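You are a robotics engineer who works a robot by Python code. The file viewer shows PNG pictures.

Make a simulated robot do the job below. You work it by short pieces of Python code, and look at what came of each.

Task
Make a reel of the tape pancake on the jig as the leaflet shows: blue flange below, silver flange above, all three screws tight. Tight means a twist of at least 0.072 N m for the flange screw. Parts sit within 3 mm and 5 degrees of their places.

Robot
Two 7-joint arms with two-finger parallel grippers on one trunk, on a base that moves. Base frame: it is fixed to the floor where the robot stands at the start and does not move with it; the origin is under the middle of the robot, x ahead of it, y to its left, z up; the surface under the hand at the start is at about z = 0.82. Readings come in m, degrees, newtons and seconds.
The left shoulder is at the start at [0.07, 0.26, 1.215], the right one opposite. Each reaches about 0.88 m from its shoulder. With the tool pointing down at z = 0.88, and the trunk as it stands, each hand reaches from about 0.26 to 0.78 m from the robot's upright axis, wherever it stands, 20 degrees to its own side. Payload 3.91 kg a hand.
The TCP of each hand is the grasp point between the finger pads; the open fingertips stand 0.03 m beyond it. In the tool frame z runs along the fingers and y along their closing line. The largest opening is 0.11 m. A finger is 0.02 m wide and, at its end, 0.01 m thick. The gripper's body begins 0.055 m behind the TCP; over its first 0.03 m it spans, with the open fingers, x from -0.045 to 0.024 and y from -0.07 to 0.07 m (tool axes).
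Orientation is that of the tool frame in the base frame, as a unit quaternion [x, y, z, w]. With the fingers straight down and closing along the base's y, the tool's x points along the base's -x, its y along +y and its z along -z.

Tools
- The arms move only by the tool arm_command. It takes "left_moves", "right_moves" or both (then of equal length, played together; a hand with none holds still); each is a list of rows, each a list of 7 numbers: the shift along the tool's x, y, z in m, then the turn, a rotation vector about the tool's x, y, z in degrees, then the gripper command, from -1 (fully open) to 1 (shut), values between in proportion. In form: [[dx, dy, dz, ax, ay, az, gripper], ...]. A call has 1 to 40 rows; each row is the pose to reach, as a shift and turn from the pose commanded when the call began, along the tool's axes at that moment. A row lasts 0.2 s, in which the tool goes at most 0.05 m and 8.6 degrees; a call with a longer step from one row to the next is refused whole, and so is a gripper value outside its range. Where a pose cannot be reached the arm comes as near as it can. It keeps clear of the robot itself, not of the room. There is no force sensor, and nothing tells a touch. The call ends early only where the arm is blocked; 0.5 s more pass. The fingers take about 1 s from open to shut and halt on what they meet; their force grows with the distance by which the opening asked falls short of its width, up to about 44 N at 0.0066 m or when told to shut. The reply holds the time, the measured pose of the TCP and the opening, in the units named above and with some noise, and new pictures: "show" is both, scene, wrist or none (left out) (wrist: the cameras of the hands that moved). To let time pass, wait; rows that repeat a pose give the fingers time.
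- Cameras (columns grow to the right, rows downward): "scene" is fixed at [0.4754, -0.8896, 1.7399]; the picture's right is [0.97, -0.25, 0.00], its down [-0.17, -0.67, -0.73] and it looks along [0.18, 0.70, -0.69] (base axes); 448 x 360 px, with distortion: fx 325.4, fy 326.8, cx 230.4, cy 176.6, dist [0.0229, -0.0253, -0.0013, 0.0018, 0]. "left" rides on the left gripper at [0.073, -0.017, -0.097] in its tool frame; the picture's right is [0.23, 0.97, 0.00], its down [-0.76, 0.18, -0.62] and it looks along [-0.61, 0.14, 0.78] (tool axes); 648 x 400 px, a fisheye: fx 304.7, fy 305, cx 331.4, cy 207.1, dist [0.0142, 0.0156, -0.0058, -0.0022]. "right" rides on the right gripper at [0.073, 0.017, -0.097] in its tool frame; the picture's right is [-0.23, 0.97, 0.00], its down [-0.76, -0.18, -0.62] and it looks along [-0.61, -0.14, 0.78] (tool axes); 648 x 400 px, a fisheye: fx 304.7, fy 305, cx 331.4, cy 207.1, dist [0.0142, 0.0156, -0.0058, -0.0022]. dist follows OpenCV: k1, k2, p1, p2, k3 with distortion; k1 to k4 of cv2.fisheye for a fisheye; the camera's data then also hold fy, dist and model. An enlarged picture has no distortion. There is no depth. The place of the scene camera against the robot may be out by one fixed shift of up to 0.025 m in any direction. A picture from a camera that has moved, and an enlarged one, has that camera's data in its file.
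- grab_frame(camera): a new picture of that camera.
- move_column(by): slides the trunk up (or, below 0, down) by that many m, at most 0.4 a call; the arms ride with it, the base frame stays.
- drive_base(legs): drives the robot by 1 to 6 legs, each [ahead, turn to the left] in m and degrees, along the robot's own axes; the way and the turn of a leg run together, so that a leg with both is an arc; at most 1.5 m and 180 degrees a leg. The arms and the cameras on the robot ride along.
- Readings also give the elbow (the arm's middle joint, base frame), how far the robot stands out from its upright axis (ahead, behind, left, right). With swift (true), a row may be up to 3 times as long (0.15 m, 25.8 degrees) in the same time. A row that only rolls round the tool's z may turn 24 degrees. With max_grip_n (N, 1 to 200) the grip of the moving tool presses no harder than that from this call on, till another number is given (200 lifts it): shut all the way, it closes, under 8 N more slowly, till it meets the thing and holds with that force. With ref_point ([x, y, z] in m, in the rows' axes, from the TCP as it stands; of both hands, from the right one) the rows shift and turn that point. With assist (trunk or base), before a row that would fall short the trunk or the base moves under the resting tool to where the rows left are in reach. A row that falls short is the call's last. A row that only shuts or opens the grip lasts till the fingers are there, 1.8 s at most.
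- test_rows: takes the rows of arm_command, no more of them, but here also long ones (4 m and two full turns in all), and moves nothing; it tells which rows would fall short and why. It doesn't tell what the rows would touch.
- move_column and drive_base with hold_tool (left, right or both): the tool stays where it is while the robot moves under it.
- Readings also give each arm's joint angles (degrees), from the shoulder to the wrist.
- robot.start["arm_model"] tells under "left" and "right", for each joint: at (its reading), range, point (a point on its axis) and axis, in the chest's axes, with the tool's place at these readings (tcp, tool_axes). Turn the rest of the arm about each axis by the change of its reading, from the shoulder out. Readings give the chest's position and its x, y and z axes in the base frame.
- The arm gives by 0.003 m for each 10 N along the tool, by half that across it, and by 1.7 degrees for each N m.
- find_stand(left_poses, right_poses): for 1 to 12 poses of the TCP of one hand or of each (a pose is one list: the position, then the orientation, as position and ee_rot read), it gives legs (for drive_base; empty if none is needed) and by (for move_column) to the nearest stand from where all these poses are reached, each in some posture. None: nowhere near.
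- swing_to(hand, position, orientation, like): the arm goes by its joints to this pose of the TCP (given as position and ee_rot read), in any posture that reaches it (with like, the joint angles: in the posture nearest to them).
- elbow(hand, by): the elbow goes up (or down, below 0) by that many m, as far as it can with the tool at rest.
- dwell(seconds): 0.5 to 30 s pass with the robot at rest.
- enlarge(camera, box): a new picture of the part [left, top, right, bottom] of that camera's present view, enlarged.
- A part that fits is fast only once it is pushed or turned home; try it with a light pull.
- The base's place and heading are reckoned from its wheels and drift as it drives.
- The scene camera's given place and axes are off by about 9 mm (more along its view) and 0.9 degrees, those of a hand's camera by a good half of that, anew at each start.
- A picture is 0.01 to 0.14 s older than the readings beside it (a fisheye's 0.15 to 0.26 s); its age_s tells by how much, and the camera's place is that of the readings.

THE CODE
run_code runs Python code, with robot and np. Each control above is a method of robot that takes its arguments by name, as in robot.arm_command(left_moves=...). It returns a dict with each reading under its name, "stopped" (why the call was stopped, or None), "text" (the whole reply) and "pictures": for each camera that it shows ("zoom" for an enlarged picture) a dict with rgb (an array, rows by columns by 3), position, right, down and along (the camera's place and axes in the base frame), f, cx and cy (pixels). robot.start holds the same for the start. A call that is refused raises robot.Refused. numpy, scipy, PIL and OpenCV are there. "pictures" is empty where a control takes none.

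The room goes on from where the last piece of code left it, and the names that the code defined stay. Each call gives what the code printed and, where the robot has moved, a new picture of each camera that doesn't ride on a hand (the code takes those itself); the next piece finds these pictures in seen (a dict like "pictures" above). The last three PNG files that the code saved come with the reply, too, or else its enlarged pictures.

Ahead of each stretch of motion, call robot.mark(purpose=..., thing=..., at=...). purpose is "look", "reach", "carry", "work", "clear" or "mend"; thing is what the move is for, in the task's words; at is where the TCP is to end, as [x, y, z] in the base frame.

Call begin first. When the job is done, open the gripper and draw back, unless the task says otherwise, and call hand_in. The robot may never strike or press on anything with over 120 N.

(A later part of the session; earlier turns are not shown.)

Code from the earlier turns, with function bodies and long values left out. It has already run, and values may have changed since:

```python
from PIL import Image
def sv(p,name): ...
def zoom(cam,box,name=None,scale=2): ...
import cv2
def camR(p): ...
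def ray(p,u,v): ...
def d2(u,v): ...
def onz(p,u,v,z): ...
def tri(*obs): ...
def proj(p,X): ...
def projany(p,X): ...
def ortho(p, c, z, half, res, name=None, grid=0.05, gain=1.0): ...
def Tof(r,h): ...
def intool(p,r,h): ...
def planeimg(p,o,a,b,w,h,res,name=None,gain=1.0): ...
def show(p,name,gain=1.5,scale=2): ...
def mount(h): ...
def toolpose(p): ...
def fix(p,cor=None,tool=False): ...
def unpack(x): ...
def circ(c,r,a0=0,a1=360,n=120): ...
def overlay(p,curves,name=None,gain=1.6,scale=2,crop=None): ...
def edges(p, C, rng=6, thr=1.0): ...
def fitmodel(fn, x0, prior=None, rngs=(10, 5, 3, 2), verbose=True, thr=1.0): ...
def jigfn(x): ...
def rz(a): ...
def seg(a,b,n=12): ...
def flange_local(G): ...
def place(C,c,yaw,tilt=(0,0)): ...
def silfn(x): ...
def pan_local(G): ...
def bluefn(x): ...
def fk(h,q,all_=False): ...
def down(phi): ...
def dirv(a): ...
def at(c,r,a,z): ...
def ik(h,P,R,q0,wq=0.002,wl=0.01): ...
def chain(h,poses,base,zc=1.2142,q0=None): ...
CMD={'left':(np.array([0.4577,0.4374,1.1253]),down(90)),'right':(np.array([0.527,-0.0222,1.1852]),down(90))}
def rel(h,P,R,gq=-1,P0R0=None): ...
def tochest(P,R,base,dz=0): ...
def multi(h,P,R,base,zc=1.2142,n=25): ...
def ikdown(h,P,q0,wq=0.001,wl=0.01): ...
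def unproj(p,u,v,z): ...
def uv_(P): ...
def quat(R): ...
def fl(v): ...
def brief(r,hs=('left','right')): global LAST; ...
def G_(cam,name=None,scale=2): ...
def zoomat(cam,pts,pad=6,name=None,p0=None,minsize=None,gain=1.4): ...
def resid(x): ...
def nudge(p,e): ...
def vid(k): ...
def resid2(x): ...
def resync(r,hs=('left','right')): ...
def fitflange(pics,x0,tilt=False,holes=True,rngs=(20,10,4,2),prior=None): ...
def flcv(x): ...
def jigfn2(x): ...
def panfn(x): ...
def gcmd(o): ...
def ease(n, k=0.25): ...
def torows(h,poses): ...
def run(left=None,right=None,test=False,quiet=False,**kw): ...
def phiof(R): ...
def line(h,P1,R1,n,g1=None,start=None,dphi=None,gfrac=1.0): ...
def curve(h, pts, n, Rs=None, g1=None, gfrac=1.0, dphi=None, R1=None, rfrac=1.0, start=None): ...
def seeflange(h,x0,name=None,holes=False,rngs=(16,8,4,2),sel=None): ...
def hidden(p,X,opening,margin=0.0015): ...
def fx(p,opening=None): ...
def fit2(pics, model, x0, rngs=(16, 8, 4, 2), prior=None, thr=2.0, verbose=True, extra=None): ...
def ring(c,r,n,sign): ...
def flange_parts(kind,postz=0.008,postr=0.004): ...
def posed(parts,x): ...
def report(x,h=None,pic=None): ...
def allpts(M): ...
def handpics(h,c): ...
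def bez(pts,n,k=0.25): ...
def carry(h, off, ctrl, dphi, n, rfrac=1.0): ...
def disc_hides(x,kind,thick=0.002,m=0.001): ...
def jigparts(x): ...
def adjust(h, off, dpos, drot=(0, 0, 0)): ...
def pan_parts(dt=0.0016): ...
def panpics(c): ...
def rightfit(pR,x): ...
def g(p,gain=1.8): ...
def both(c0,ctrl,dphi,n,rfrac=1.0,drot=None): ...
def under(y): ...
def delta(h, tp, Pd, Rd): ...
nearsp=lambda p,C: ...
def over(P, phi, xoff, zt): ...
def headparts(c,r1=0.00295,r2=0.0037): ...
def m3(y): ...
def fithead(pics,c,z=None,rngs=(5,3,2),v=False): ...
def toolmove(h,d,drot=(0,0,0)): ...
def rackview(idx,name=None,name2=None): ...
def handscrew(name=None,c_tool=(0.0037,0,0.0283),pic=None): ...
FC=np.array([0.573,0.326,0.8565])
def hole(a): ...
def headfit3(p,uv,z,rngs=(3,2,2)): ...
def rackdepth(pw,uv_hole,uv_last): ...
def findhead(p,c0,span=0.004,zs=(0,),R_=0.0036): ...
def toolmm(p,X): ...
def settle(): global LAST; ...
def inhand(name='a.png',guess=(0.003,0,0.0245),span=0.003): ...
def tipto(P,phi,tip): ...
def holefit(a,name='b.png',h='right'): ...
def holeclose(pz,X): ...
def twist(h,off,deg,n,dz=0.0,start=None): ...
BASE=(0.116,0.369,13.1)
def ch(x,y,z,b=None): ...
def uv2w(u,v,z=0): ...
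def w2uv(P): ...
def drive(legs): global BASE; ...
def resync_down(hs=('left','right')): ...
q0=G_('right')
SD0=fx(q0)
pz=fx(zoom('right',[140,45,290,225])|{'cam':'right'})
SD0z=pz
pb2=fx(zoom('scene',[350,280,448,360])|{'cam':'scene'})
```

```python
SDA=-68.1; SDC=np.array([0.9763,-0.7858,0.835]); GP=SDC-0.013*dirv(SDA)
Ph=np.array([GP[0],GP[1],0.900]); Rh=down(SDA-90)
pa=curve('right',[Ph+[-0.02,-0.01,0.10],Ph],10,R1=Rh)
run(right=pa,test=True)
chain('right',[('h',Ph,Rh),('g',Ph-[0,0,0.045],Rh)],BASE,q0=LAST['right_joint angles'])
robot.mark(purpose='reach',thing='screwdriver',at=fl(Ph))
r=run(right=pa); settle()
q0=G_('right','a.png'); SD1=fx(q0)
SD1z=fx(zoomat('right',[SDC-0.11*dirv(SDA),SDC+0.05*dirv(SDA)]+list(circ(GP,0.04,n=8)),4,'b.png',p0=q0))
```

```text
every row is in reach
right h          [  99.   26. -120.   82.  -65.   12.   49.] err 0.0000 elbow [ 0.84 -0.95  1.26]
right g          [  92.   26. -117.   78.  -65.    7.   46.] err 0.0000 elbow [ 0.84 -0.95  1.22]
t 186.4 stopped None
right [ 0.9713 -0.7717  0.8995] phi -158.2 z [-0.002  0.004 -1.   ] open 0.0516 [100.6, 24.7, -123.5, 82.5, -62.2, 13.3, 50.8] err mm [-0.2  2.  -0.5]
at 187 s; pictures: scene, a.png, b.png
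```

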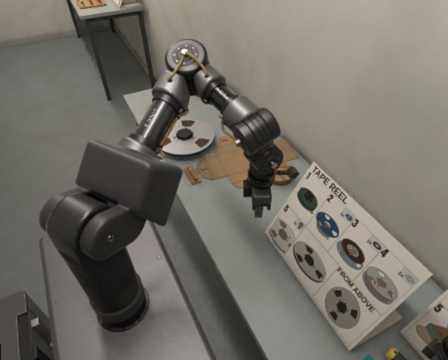

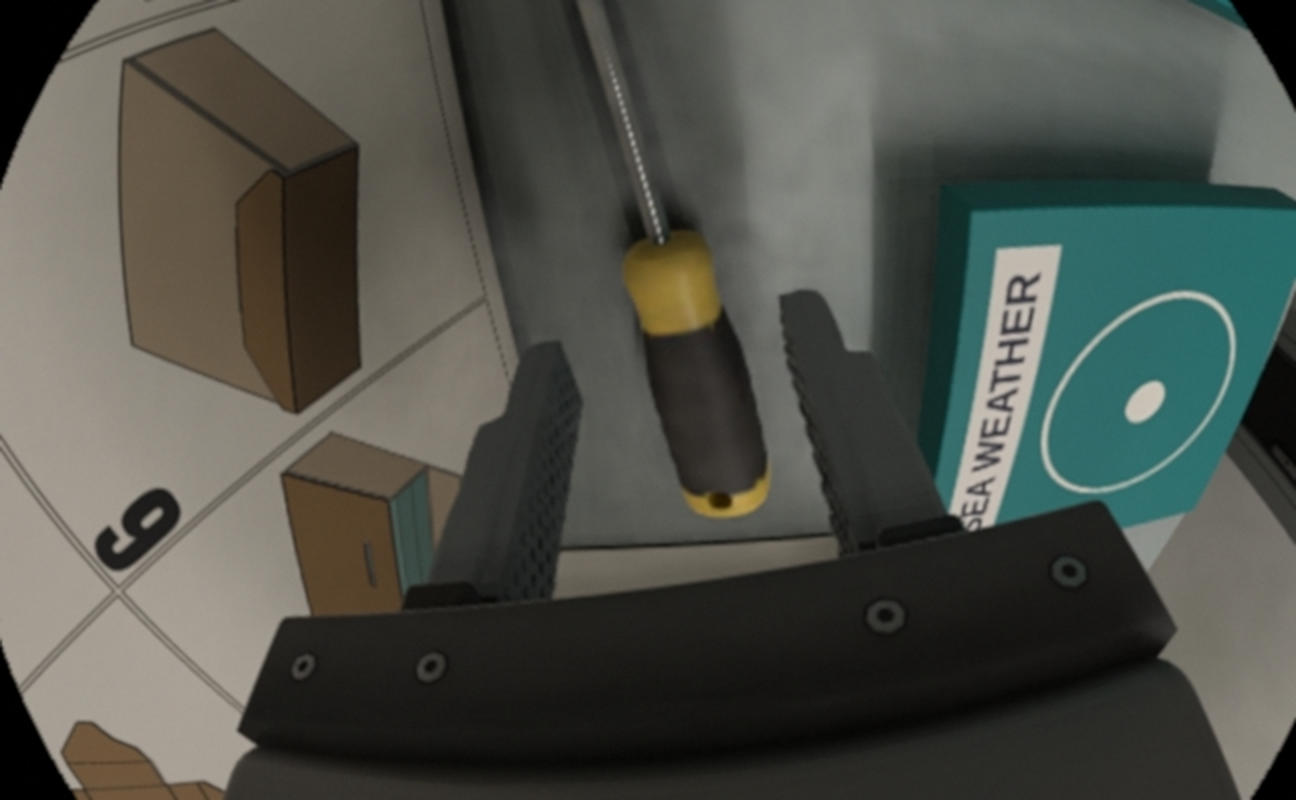

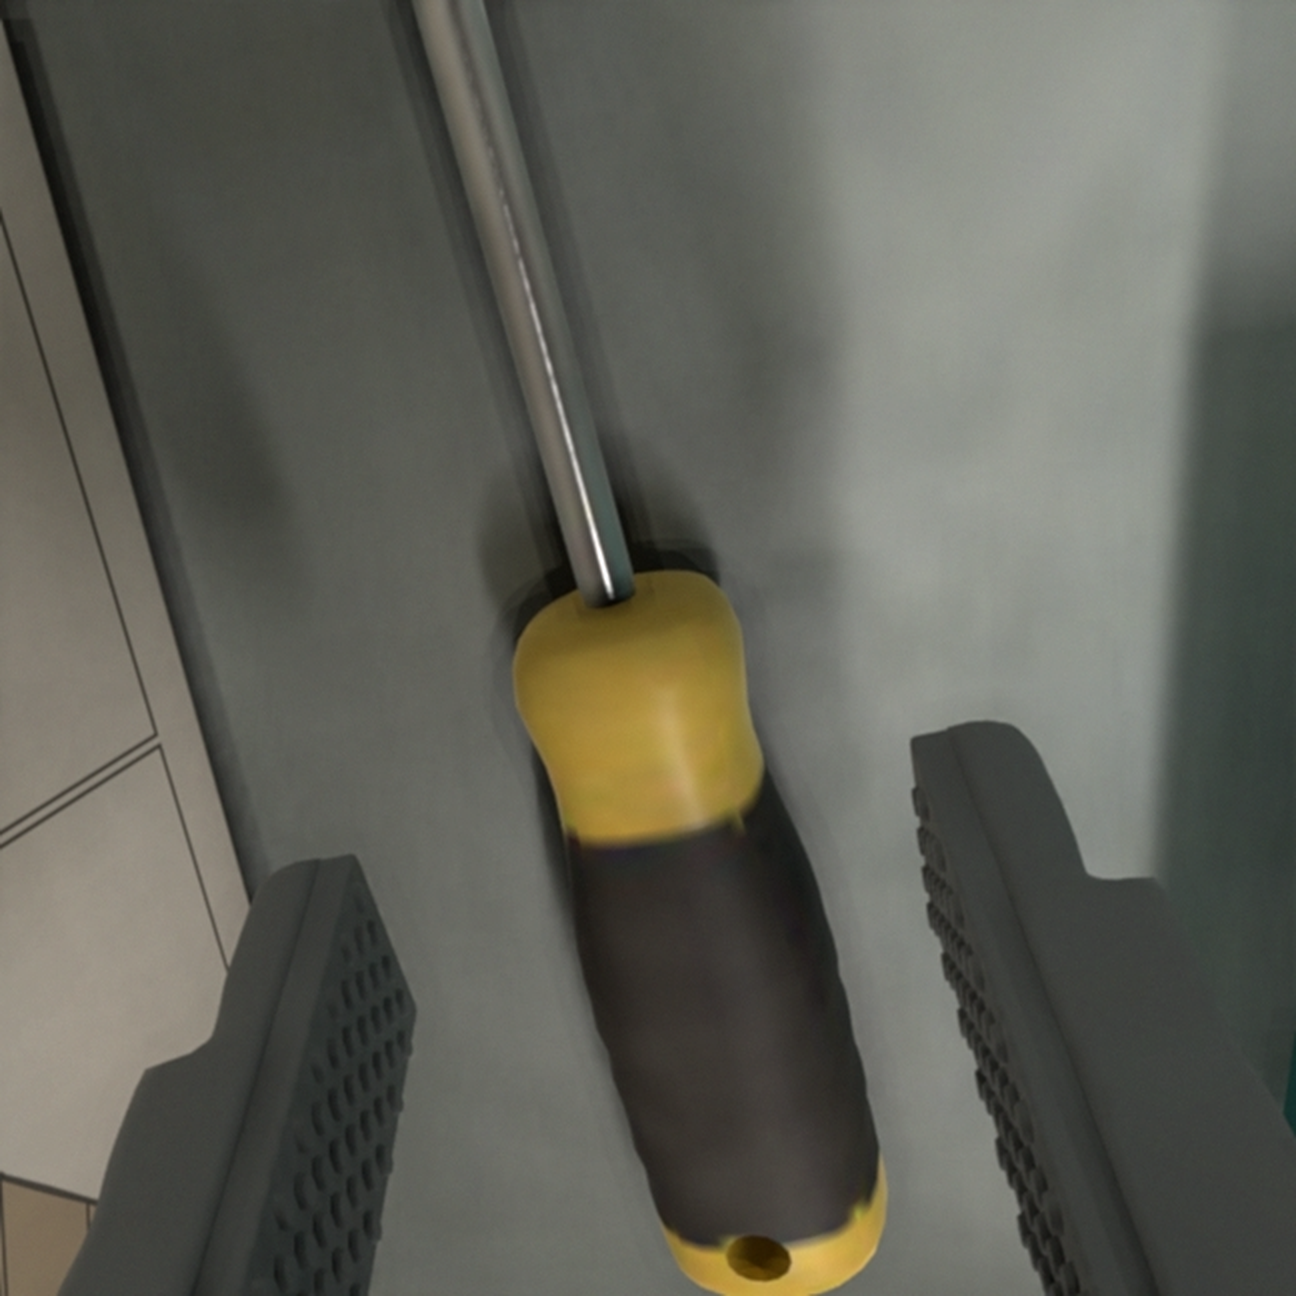

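```python
def axview(p,A,d,s0,s1,half,res,name=None,gain=1.5,grid=0.01):
    # picture of the plane through the axis that faces the camera; columns along d, rows across
    A=np.array(A,float); v=p['position']-A; n=np.cross(d,v); n/=np.linalg.norm(n)
    ss=np.arange(s0,s1,res); ww=np.arange(-half,half,res)
    X=A+ss[None,:,None]*d+ww[:,None,None]*n; uv=projany(p,X).astype(np.float32)
    im=cv2.remap(np.asarray(p['rgb']).astype(np.uint8),uv[...,0],uv[...,1],cv2.INTER_CUBIC); im=np.clip(im*gain,0,255).astype(np.uint8)
    if grid:
        for g_ in np.arange(np.ceil(s0/grid),np.floor(s1/grid)+1)*grid:
            c=int(round((g_-s0)/res)); im[::5,c:c+1]=(0,255,255); cv2.putText(im,'%d'%round(g_*1000),(c+2,12),0,0.4,(0,255,255),1)
        for g_ in np.arange(np.ceil(-half/grid*2),np.floor(half/grid*2)+1)*grid/2:
            c=int(round((g_+half)/res)); im[c:c+1,::5]=(0,255,255); cv2.putText(im,'%d'%round(g_*1000),(2,c-2),0,0.4,(0,255,255),1)
    if name: Image.fromarray(im).save(name)
    return im
def plane(p,a,b):
    o,d1=ray(p,*d2(*a)); _,d2_=ray(p,*d2(*b)); n=np.cross(d1,d2_); return o,n/np.linalg.norm(n)
o0,n0=plane(SD0z,(337,273),(675,755)); o1,n1=plane(SD1z,(449,0),(605,580))
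dd=np.cross(n0,n1); dd/=np.linalg.norm(dd); dd*=np.sign(dd@dirv(SDA))
A=np.linalg.solve(np.array([n0,n1,dd]),[n0@o0,n1@o1,dd@SDC]); print(A,dd,np.degrees(np.arctan2(dd[1],dd[0])))
ims=[axview(p,A,dd,-0.125,0.035,0.024,0.000125) for p in(SD0z,SD1z,SD1)]
Image.fromarray(np.vstack(ims)).save('a.png')
```

```text
[ 0.9777 -0.7851  0.8338] [ 0.3935 -0.9183 -0.0433] -66.8069873371582
at 187 s; pictures: a.png
```

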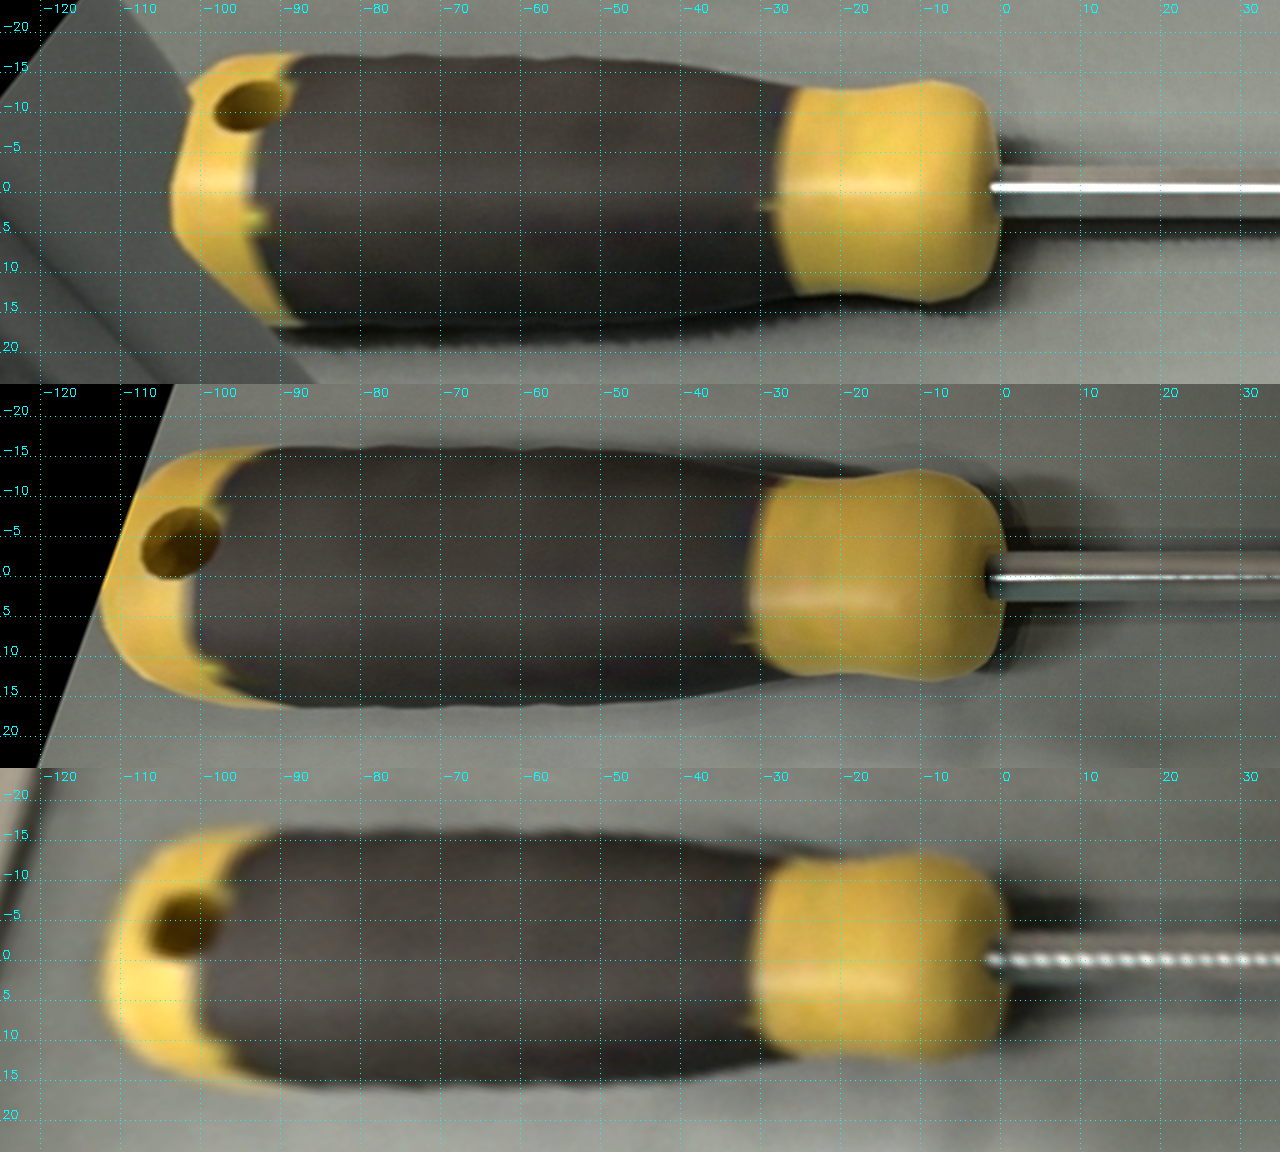

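```python
SDA0=A.copy(); SDD0=dd.copy()
G1=A-0.019*dd; tp=SD1z['tool']; Rg=down(-66.8-90)
Pd=G1-Rg@np.array([0,0,0.0215])
P,R=delta('right',tp,Pd,Rg); print(toolmm(SD1z,G1),P,phiof(R))
R=down(phiof(R))
robot.mark(purpose='reach',thing='screwdriver',at=fl(P))
P0=CMD['right'][0]
pa=curve('right',[np.array([P[0],P[1],P0[2]-0.015]),P],6,R1=R,g1=gcmd(0.044),gfrac=0.7)
r=run(right=pa); 
q0=G_('right'); pz=fx(zoomat('right',circ(G1,0.045,n=8),4,'a.png',p0=q0))
```

```text
[-3.55  0.   65.76] [ 0.9701 -0.7701  0.8558] -156.7102829196773
t 188.4 stopped None
right [ 0.97   -0.7684  0.8564] phi -156.7 z [-0.002  0.001 -1.   ] open 0.0448 [96.1, 22.9, -125.5, 79.6, -58.2, 11.4, 49.2] err mm [-0.1  1.7  0.6]
at 188 s; pictures: scene, a.png
```

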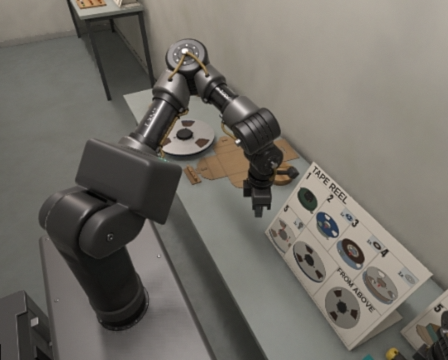

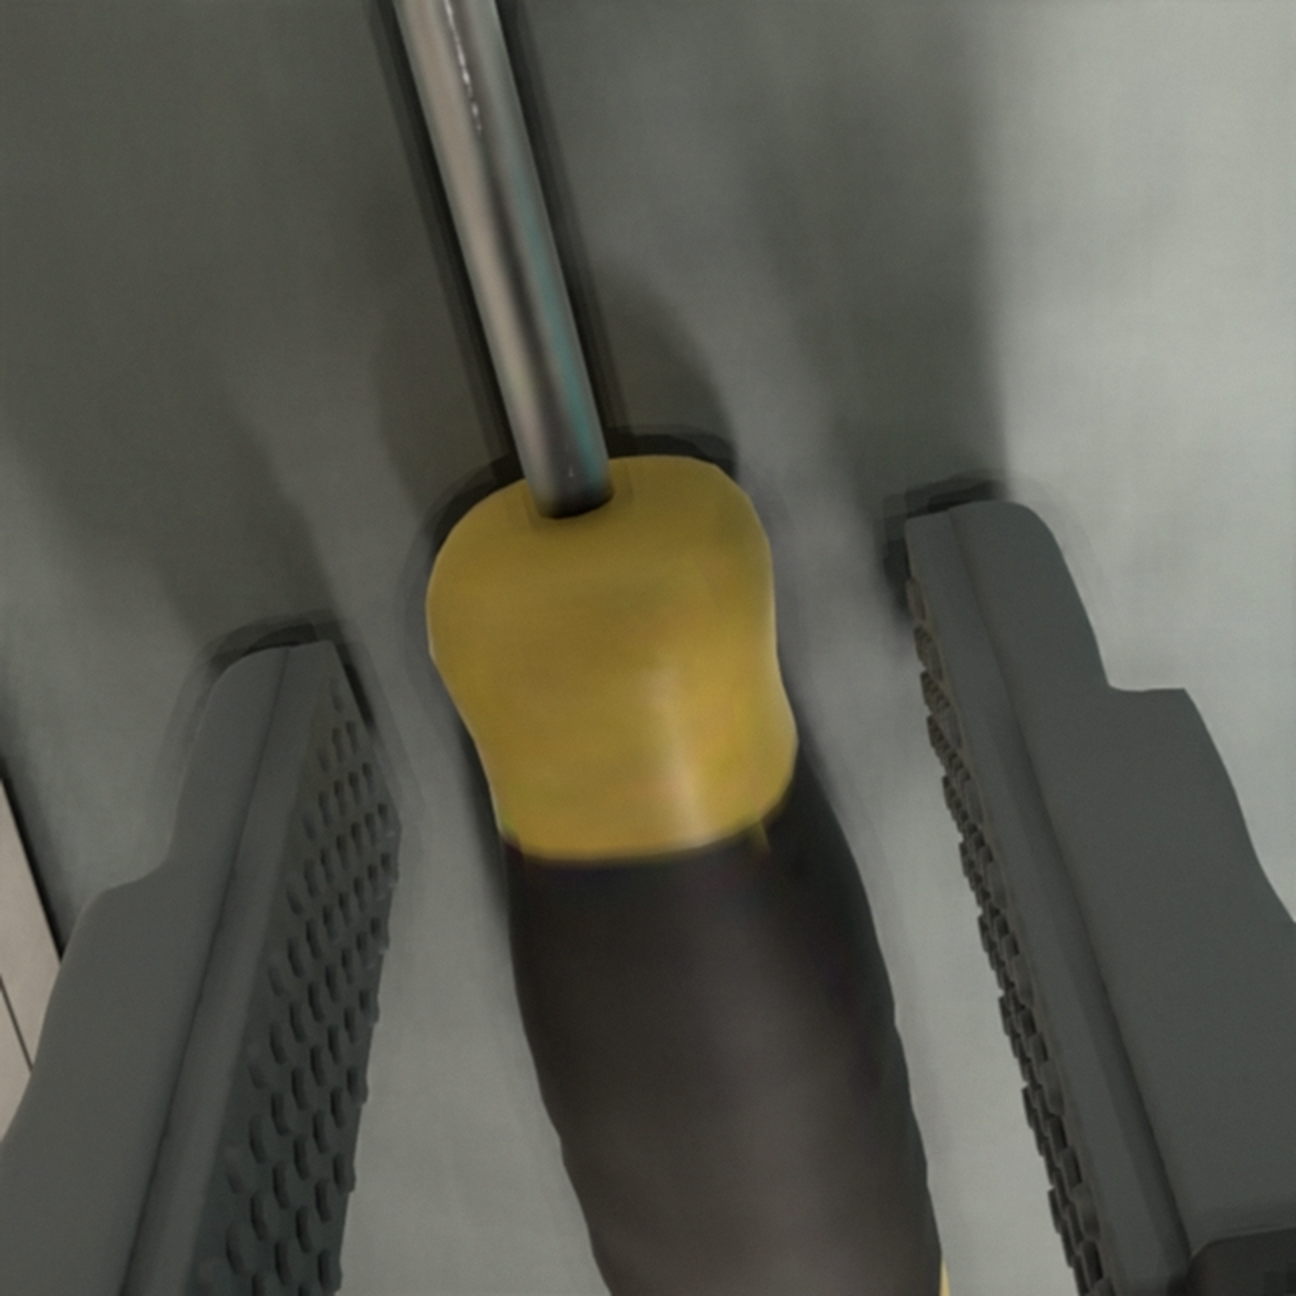

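```python
P,R=CMD['right']
r=run(right=[(P,R,1.0)],max_grip_n=25)
SDgrasp=(P.copy(),R.copy()); SDbase=tuple(LAST['robot x, y, heading'])
q0=G_('right'); SD2=fx(q0); SD2z=fx(zoomat('right',circ(G1,0.045,n=8),4,'a.png',p0=q0))
robot.mark(purpose='carry',thing='screwdriver',at=fl(P+[0,0,0.04]))
r=run(right=line('right',P+[0,0,0.04],R,5))
q0=G_('right'); t,Rt=toolpose(q0); SD3z=fx(zoomat('right',circ(t+Rt@[0,0,0.0215],0.045,n=8),4,'b.png',p0=q0))
```

```text
t 190.3 stopped None
right [ 0.9698 -0.768   0.8566] phi -156.7 z [-0.003 -0.001 -1.   ] open 0.0266 [96.0, 22.8, -125.4, 79.4, -58.3, 11.5, 49.1] err mm [-0.3  2.1  0.8]
t 191.7 stopped None
right [ 0.9701 -0.7679  0.897 ] phi -156.6 z [-0.003 -0.001 -1.   ] open 0.0266 [100.1, 23.9, -123.8, 82.1, -61.7, 13.3, 49.8] err mm [-0.   2.2  1.2]
at 192 s; pictures: scene, a.png, b.png
```

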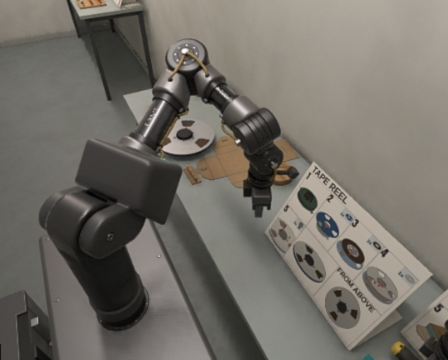

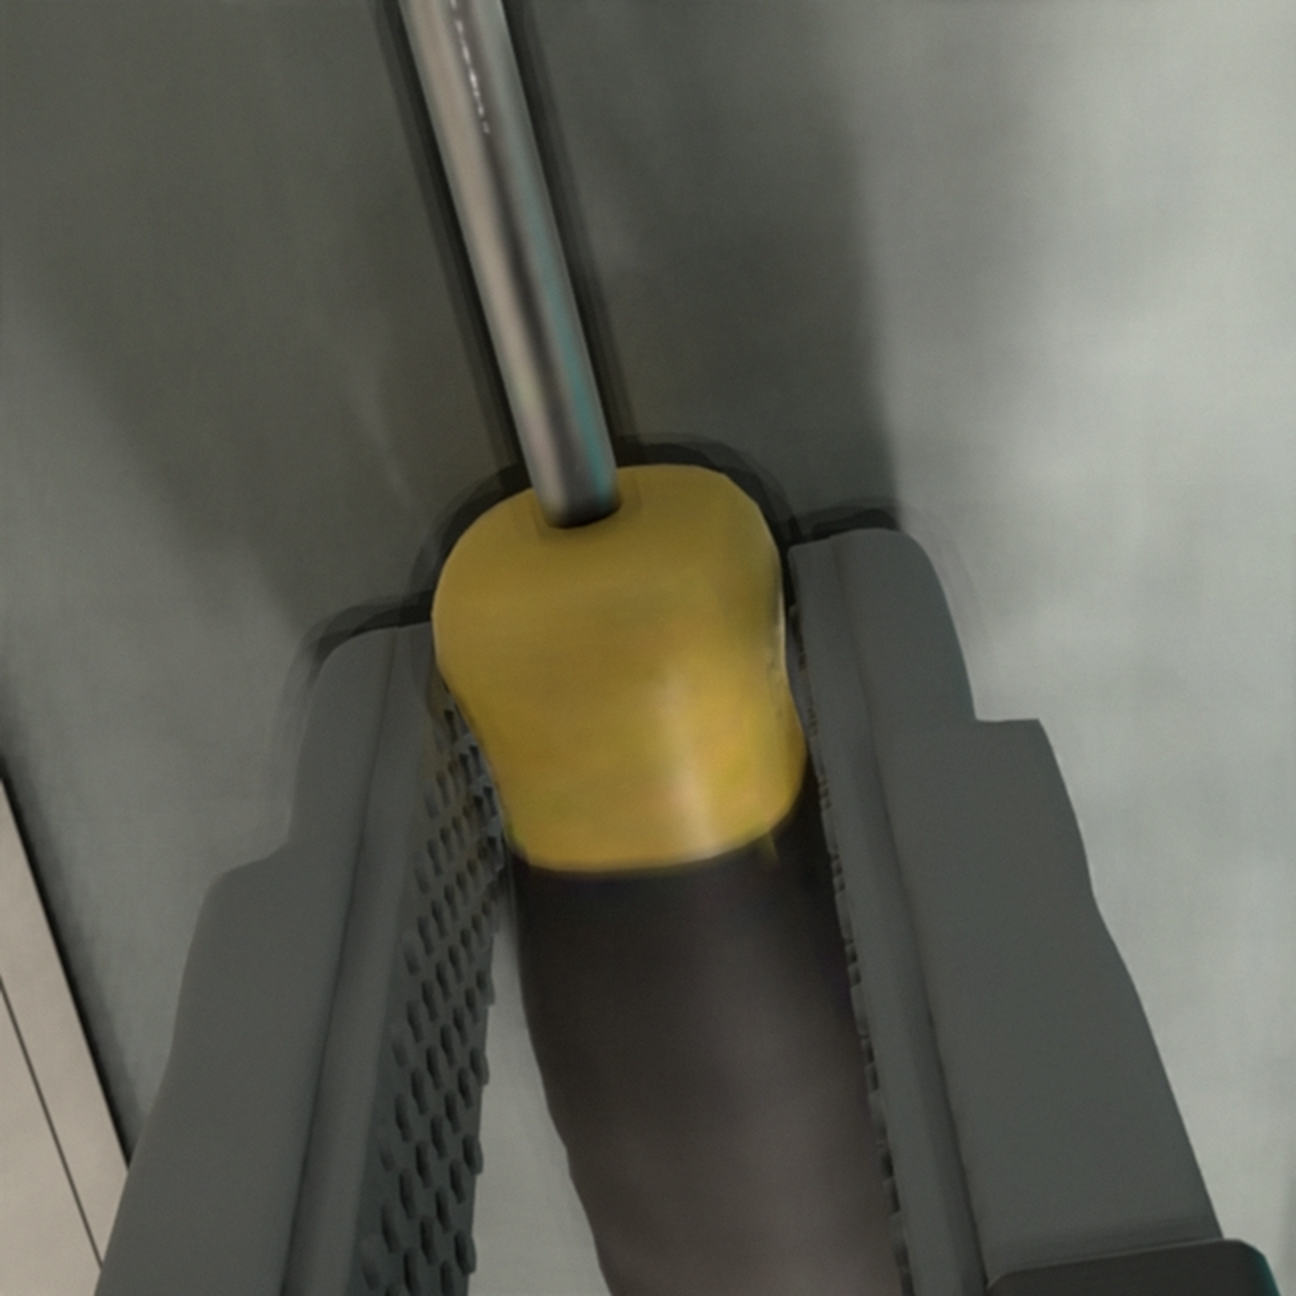

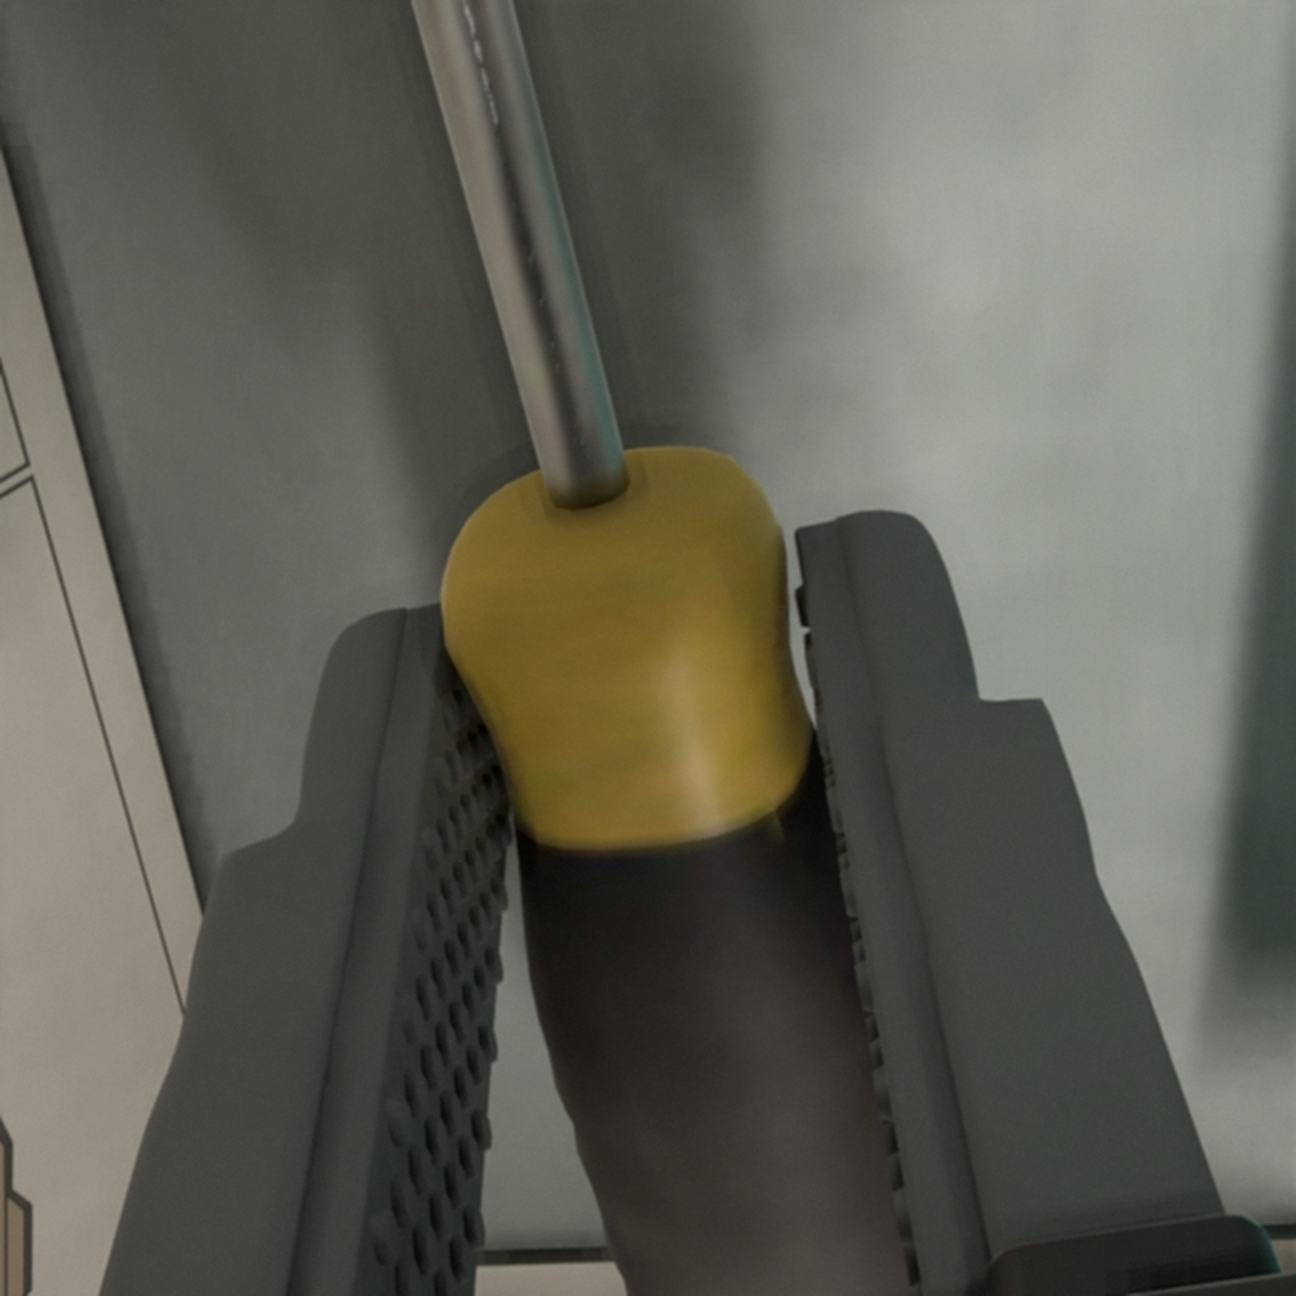

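```python
def handposes(C,al,yaw=0,sg=1,back=0.0):
    a=np.radians(al); zR=np.array([0,np.sin(a),-np.cos(a)]); xR=np.array([0,-np.cos(a),-np.sin(a)]); Y=rz(yaw)
    RR=Y@np.array([xR,np.cross(zR,xR),zR]).T; PR=np.array(C)-RR@[0,0,0.0215]
    zL=xR; xL=sg*zR; RL=Y@np.array([xL,np.cross(zL,xL),zL]).T; PL=np.array(C)-RL[:,2]*(0.055+back)
    return PR,RR,PL,RL
B0=(0,0,0)
qR=LAST['right_joint angles']; qL=LAST['left_joint angles']
for al,C in[(45,(0.46,-0.05,1.0)),(35,(0.46,-0.08,1.0)),(55,(0.46,-0.03,1.0))]:
    print('---',al,C)
    PR,RR,PL,RL=handposes(C,al); q=chain('right',[('trav',np.array([0.44,-0.25,1.03]),down(180)),('ho',PR,RR)],B0,q0=qR)
    for sg in(1,-1):
        PR,RR,PL,RL=handposes(C,al,0,sg); PB=handposes(C,al,0,sg,0.09)[2]
        q=chain('left',[('pre',PB,RL),('ho',PL,RL),('drive',np.array([0.45,0.12,1.04]),down(0 if sg>0 else 180))],B0,q0=qL)
```

```text
--- 45 (0.46, -0.05, 1.0)
right trav       [ 122.   36. -119.  126.  -67.   15.   86.] err 0.0000 elbow [ 0.35 -0.46  1.37]
right ho         [  96.   39. -101.  120.  -36.    7.   83.] err 0.0000 elbow [ 0.38 -0.47  1.24]
left pre        [103.  38. -92. 120. -44.  14.  93.] err 0.0000 elbow [0.38 0.47 1.28]
left ho         [ 95.  28. -94. 116. -41.   3.  91.] err 0.0000 elbow [0.42 0.41 1.24]
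left drive      [ 119.   17. -112.  117.  -65.   19.   99.] err 0.0000 elbow [0.4  0.34 1.39]
left pre        [107.  37. -99. 120. -38.  14. -86.] err 0.0000 elbow [0.38 0.47 1.3 ]
left ho         [  98.   27. -100.  117.  -37.    4.  -88.] err 0.0000 elbow [0.42 0.41 1.26]
left drive      [ 120.   17. -113.  117.  -65.   19.  -81.] err 0.0000 elbow [0.4  0.34 1.39]
--- 35 (0.46, -0.08, 1.0)
right trav       [ 122.   36. -119.  126.  -67.   15.   86.] err 0.0000 elbow [ 0.35 -0.46  1.37]
right ho         [ 102.   37. -103.  120.  -45.    9.   87.] err 0.0000 elbow [ 0.38 -0.47  1.27]
left pre        [ 93.  40. -90. 121. -36.  10.  87.] err 0.0000 elbow [0.38 0.48 1.23]
left ho         [ 87.  29. -92. 115. -33.   0.  85.] err 0.0000 elbow [0.42 0.41 1.19]
left drive      [ 119.   17. -112.  117.  -66.   19.   99.] err 0.0000 elbow [0.4  0.34 1.38]
left pre        [ 99.  40. -98. 121. -29.  10. -92.] err 0.0000 elbow [0.38 0.48 1.26]
left ho         [ 91.  28. -98. 116. -28.   1. -94.] err 0.0000 elbow [0.42 0.41 1.22]
left drive      [ 120.   17. -113.  117.  -65.   19.  -81.] err 0.0000 elbow [0.4  0.34 1.39]
--- 55 (0.46, -0.03, 1.0)
right trav       [ 122.   36. -119.  126.  -67.   15.   86.] err 0.0000 elbow [ 0.35 -0.46  1.37]
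right ho         [  89.   41. -100.  119.  -27.    7.   79.] err 0.0000 elbow [ 0.38 -0.48  1.21]
left pre        [111.  32. -94. 118. -51.  18.  97.] err 0.0000 elbow [0.39 0.44 1.33]
left ho         [102.  24. -97. 115. -48.   7.  96.] err 0.0000 elbow [0.42 0.39 1.28]
left drive      [ 120.   17. -113.  117.  -65.   19.   99.] err 0.0000 elbow [0.4  0.34 1.39]
left pre        [ 115.   32. -100.  118.  -45.   19.  -82.] err 0.0000 elbow [0.38 0.43 1.35]
left ho         [ 105.   24. -101.  116.  -44.    7.  -83.] err 0.0000 elbow [0.42 0.38 1.3 ]
left drive      [ 120.   17. -113.  117.  -64.   19.  -81.] err 0.0000 elbow [0.4  0.34 1.39]
at 192 s; pictures: none, as the robot has not moved
```

```python
def handposes(C,al,back=0.0,b=(0,0,0)):
    a=np.radians(al); zR=np.array([0,np.sin(a),-np.cos(a)]); xR=np.array([0,-np.cos(a),-np.sin(a)]); Y=rz(b[2]); C=ch(*C,b)
    RR=Y@np.array([xR,np.cross(zR,xR),zR]).T; PR=np.array(C)-RR@[0,0,0.0215]
    zL=xR; xL=np.array([1.,0,0]); RL=Y@np.array([xL,np.cross(zL,xL),zL]).T; PL=np.array(C)-RL[:,2]*(0.055+back)
    return PR,RR,PL,RL
HC=(0.43,-0.05,1.02); AL=42
PR,RR,PL,RL=handposes(HC,AL); PB=handposes(HC,AL,0.09)[2]
chain('right',[('trav',np.array([0.5,-0.2,1.0]),down(185)),('ho',PR,RR)],B0,q0=qR)
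chain('left',[('pre',PB,RL),('ho',PL,RL),('drive',np.array([0.45,0.10,1.04]),down(60))],B0,q0=qL)
PR,RR,PL,RL=handposes(HC,AL,0,BASE)
P0,R0=CMD['right']
pa=curve('right',[P0+[-0.01,-0.005,0.07],(P0+PR)/2*[1,1,0]+[-0.04,-0.06,1.03],PR],14,R1=RR)
for p,R,_ in pa[1::2]:
    print(w2uv(p),'butt',w2uv(p+R@[-0.085,0,0.018]),'tip',w2uv(p+R@[0.122,0,0.026]),'body',w2uv(p+R@[-0.045,-0.07,-0.055]))
run(right=pa,test=True)
```

```text
right trav       [ 114.   26. -118.  110.  -67.   15.   77.] err 0.0000 elbow [ 0.4  -0.4   1.35]
right ho         [ 99.  39. -99. 126. -41.   5.  91.] err 0.0000 elbow [ 0.38 -0.47  1.26]
left pre        [107.  41. -96. 127. -37.  12.   7.] err 0.0000 elbow [0.36 0.49 1.3 ]
left ho         [ 98.  30. -97. 123. -36.   0.   5.] err 0.0000 elbow [0.41 0.42 1.26]
left drive      [ 117.   14. -110.  115.  -67.   19.  160.] err 0.0001 elbow [0.41 0.33 1.38]
[ 0.7623 -0.9723  0.9123] butt [ 0.7482 -0.8878  0.8977] tip [ 0.7824 -1.0915  0.8815] body [ 0.8241 -0.9185  0.9693]
[ 0.7349 -0.9615  0.953 ] butt [ 0.7226 -0.8756  0.9485] tip [ 0.7518 -1.0767  0.9082] body [ 0.7985 -0.9162  1.015 ]
[ 0.694  -0.935   0.9882] butt [ 0.6841 -0.849   0.9958] tip [ 0.7072 -1.0433  0.9276] body [ 0.7596 -0.9004  1.0549]
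[ 0.6551 -0.8964  1.0129] butt [ 0.6477 -0.8121  1.0325] tip [ 0.6644 -0.9955  0.9377] body [ 0.7224 -0.8731  1.0827]
[ 0.6238 -0.8474  1.0285] butt [ 0.6191 -0.7665  1.0597] tip [ 0.6295 -0.9354  0.9402] body [ 0.6926 -0.8359  1.0998]
[ 0.6063 -0.8005  1.035 ] butt [ 0.6038 -0.7237  1.0755] tip [ 0.6089 -0.8777  0.937 ] body [ 0.676  -0.7989  1.1062]
[ 0.6023 -0.7838  1.036 ] butt [ 0.6006 -0.7086  1.0795] tip [ 0.6039 -0.857   0.935 ] body [ 0.6723 -0.7856  1.107 ]
every row is in reach
at 192 s; pictures: scene
```

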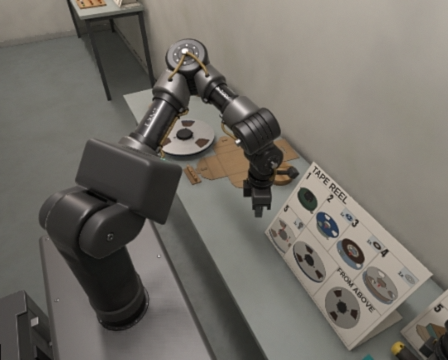

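```python
robot.mark(purpose='carry',thing='screwdriver',at=fl(PR))
r=run(right=pa)
q0=G_('right'); t,Rt=toolpose(q0); SD4z=fx(zoomat('right',circ(t+Rt@[0,0,0.0215],0.045,n=8),4,'b.png',p0=q0))
```

```text
t 194.8 stopped None
right [ 0.7649 -0.6218  1.0357] phi -165.3 z [-0.171  0.646 -0.743] open 0.0266 [99.6, 37.9, -99.6, 126.6, -40.5, 4.2, 91.2] err mm [-1.5  2.4 -0.3]
at 195 s; pictures: scene, b.png
```

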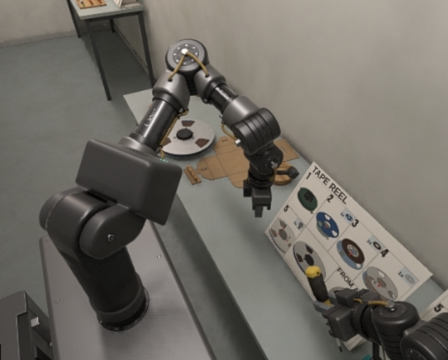

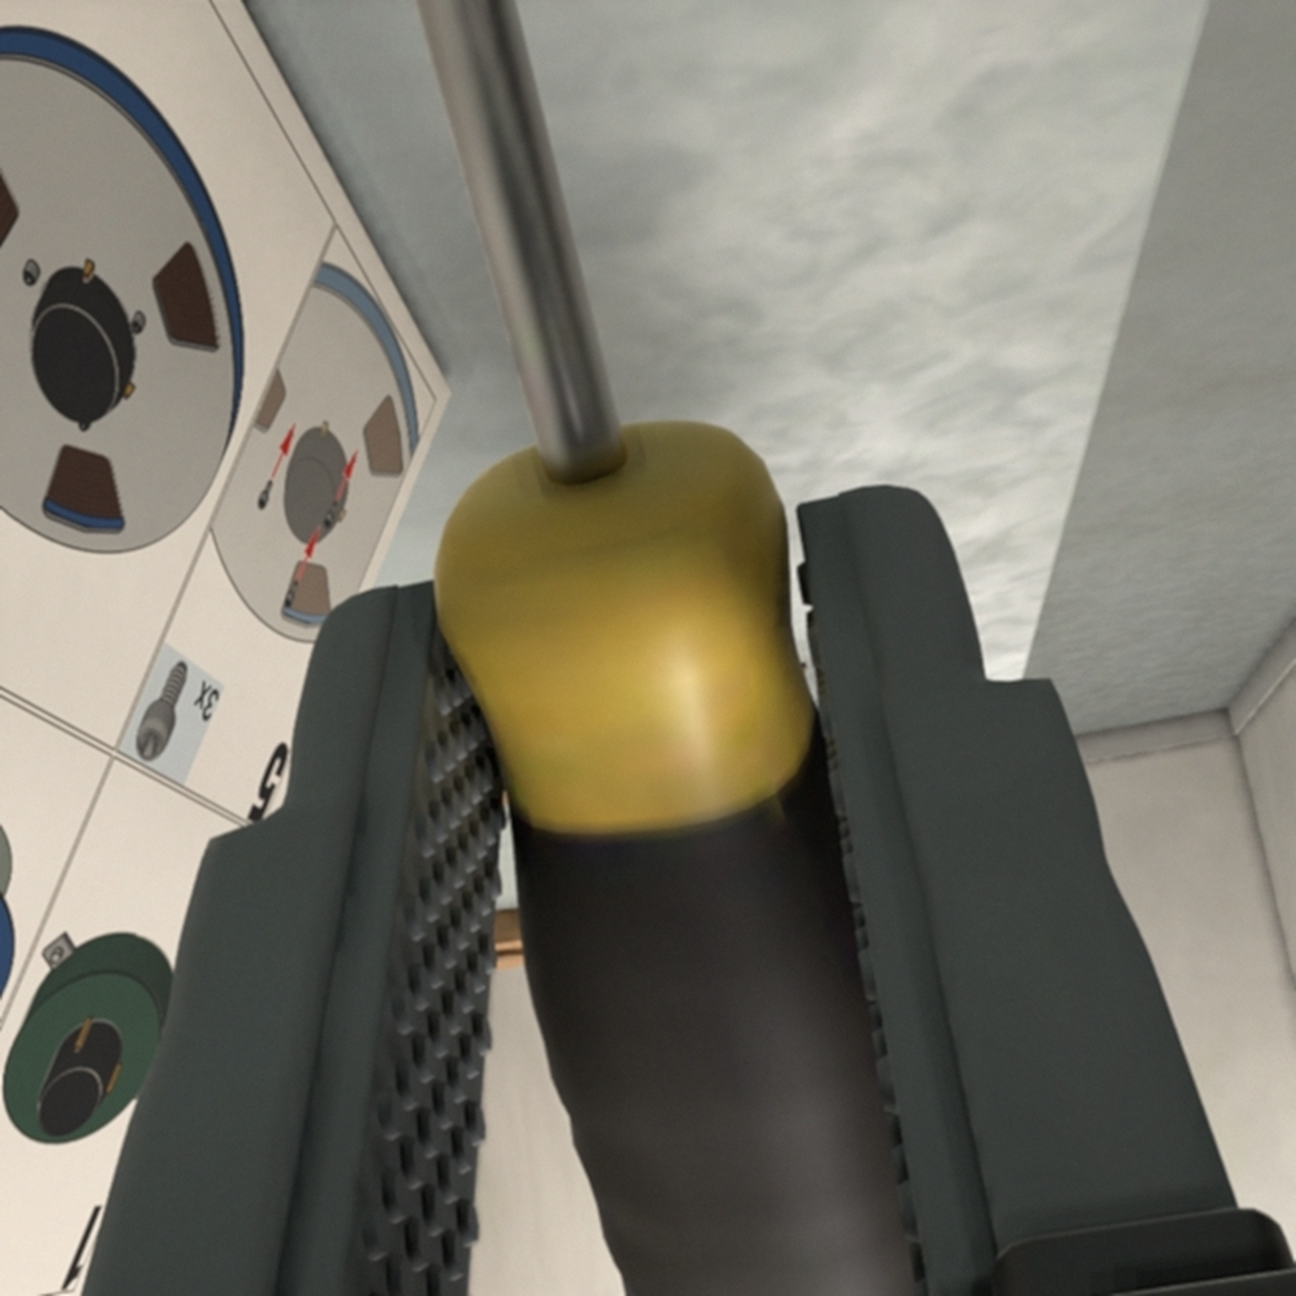

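```python
robot.mark(purpose='carry',thing='screwdriver',at=fl(uv2w(0.605,0.03,1.036)))
r=drive([[0,88.4],[0.825,0],[0,-89.7]]); settle()
show(G_('right'),'a.png',1.2); show(G_('left'),'b.png',1.2)
```

```text
t 206.9 stopped None
left [0.4882 0.4692 1.0497] phi -105.1 z [ 0.003 -0.004 -1.   ] open 0.0 [122.9, 35.6, -115.0, 127.2, -69.9, 18.0, -29.3] err mm [-0.4  2.2 -0.6]
right [0.5552 0.1762 1.0373] phi -166.5 z [-0.157  0.653 -0.741] open 0.0266 [100.7, 38.1, -100.9, 126.6, -39.2, 4.5, 91.2] err mm [-0.4  3.3  1.3]
base [0.1223, 0.1366, 13.3] [0.1504 0.1048 0.    ]
at 207 s; pictures: scene, a.png, b.png
```

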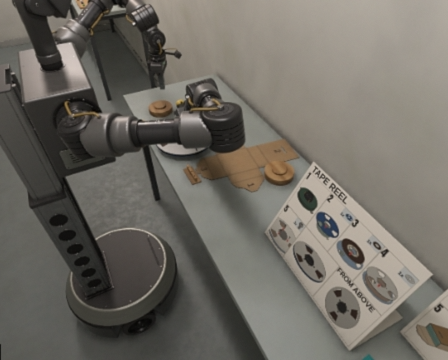

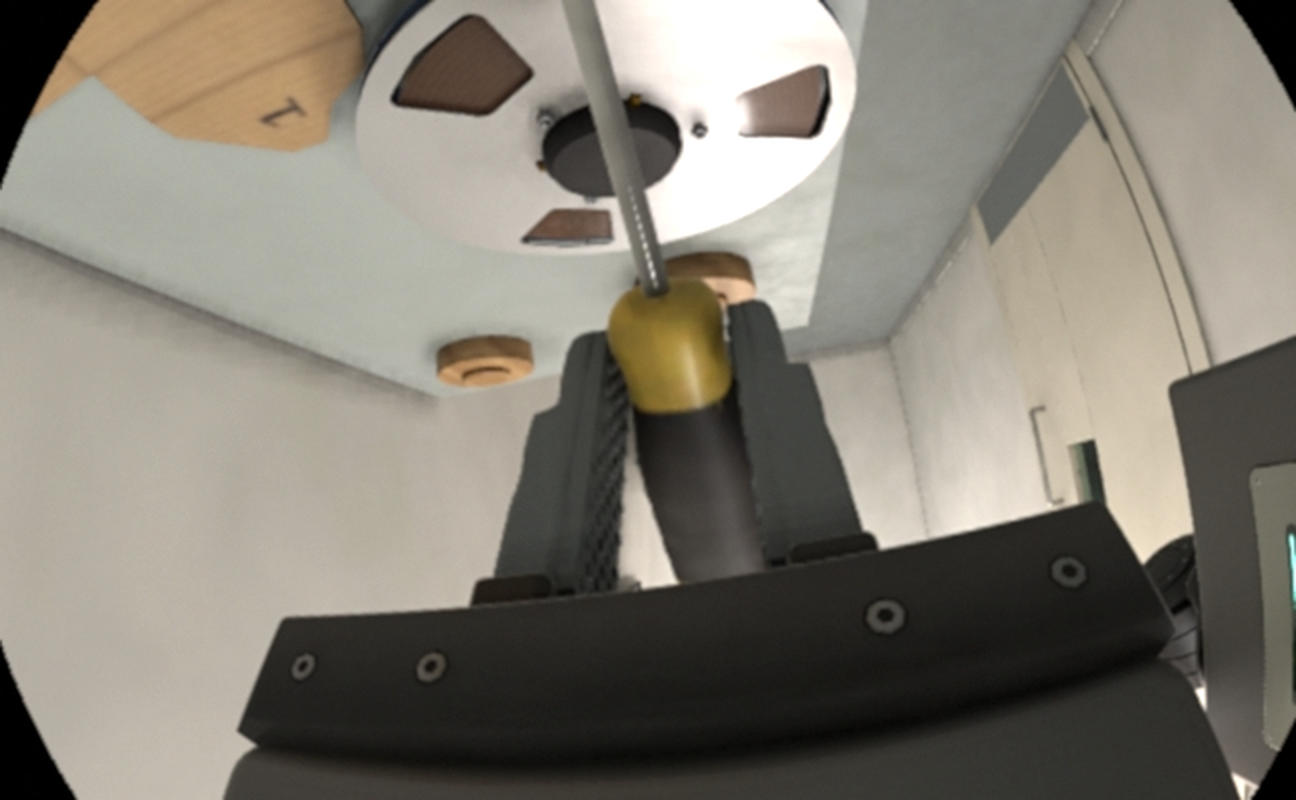

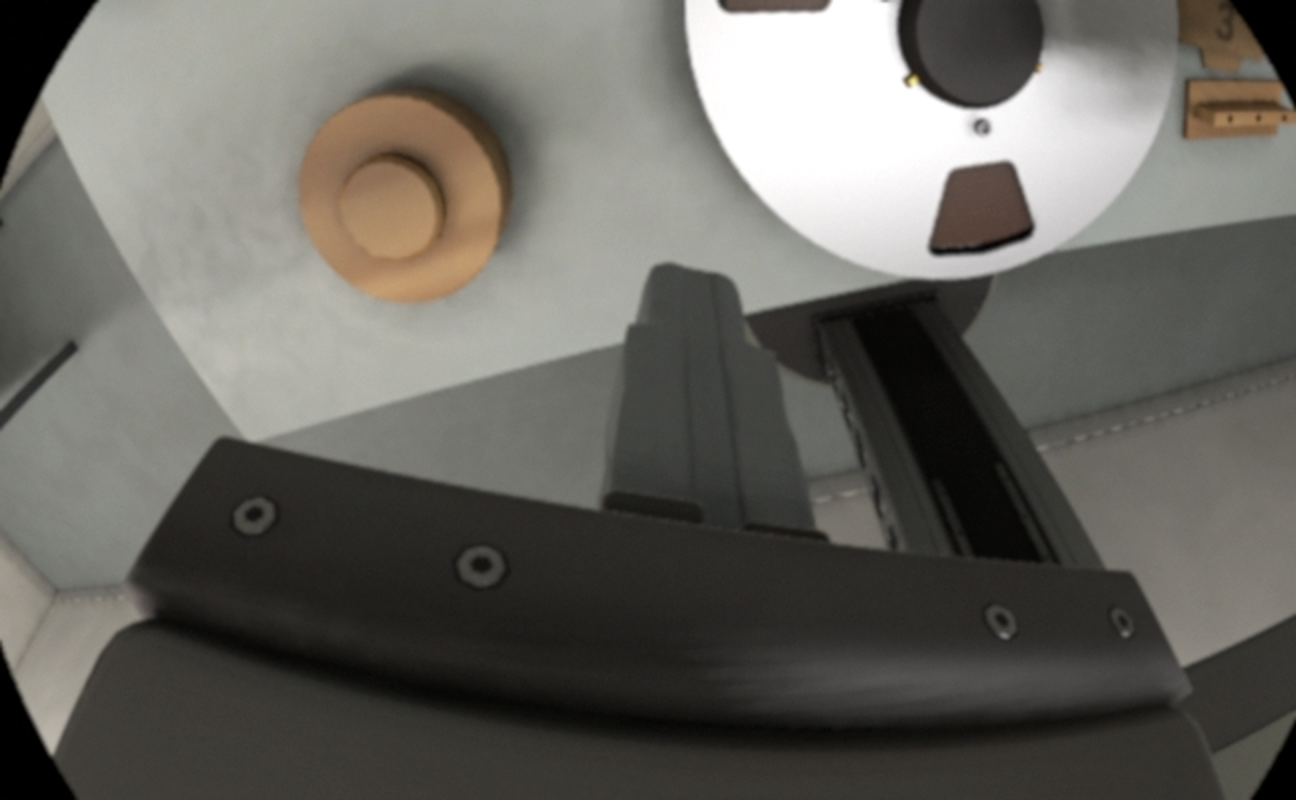

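```python
resync_down(('left',)); CMD['right']=Tof(LAST,'right')
qr=G_('right'); ql=G_('left')
im=np.hstack([ortho(fx(qr),FC,FC[2],0.15,0.0005,None,0.05,1.0),ortho(fx(ql),FC,FC[2],0.15,0.0005,None,0.05,1.0)]); Image.fromarray(im).save('a.png')
PROF=np.array([(-103,0.1),(-102,7),(-100,11),(-95,15),(-88,16.2),(-60,16.2),(-50,16.0),(-40,15.3),(-32,13.8),(-26,12.7),(-20,12.3),(-14,12.7),(-9,13.2),(-6,12.7),(-3,10.8),(-1,7),(0,3.05),(86,3.05)])/1000
def sil(p,A,d,ss,r=None):
    C=A+np.asarray(ss)[:,None]*d; v=p['position']-C; vp=v-(v@d)[:,None]*d; D=np.linalg.norm(vp,axis=1)[:,None]; e=vp/D; n=np.cross(d,e)
    r=(np.interp(ss,PROF[:,0],PROF[:,1]) if r is None else np.full(len(ss),r))[:,None]; k=r/D
    return [C+r*(k*e+sg*np.sqrt(1-k*k)*n) for sg in(1,-1)]
t,Rt=toolpose(qr); A=t+Rt@[0.019,0,0.0223]; d=Rt@np.array([0.999,0,0.043])
pz=fx(zoomat('right',[A+0.06*d,A-0.05*d]+list(circ(A,0.02,n=6)),4,p0=qr))
axview(pz,A,d,-0.09,0.07,0.024,0.000125,'b.png');
```

```text
at 207 s; pictures: a.png, b.png
```

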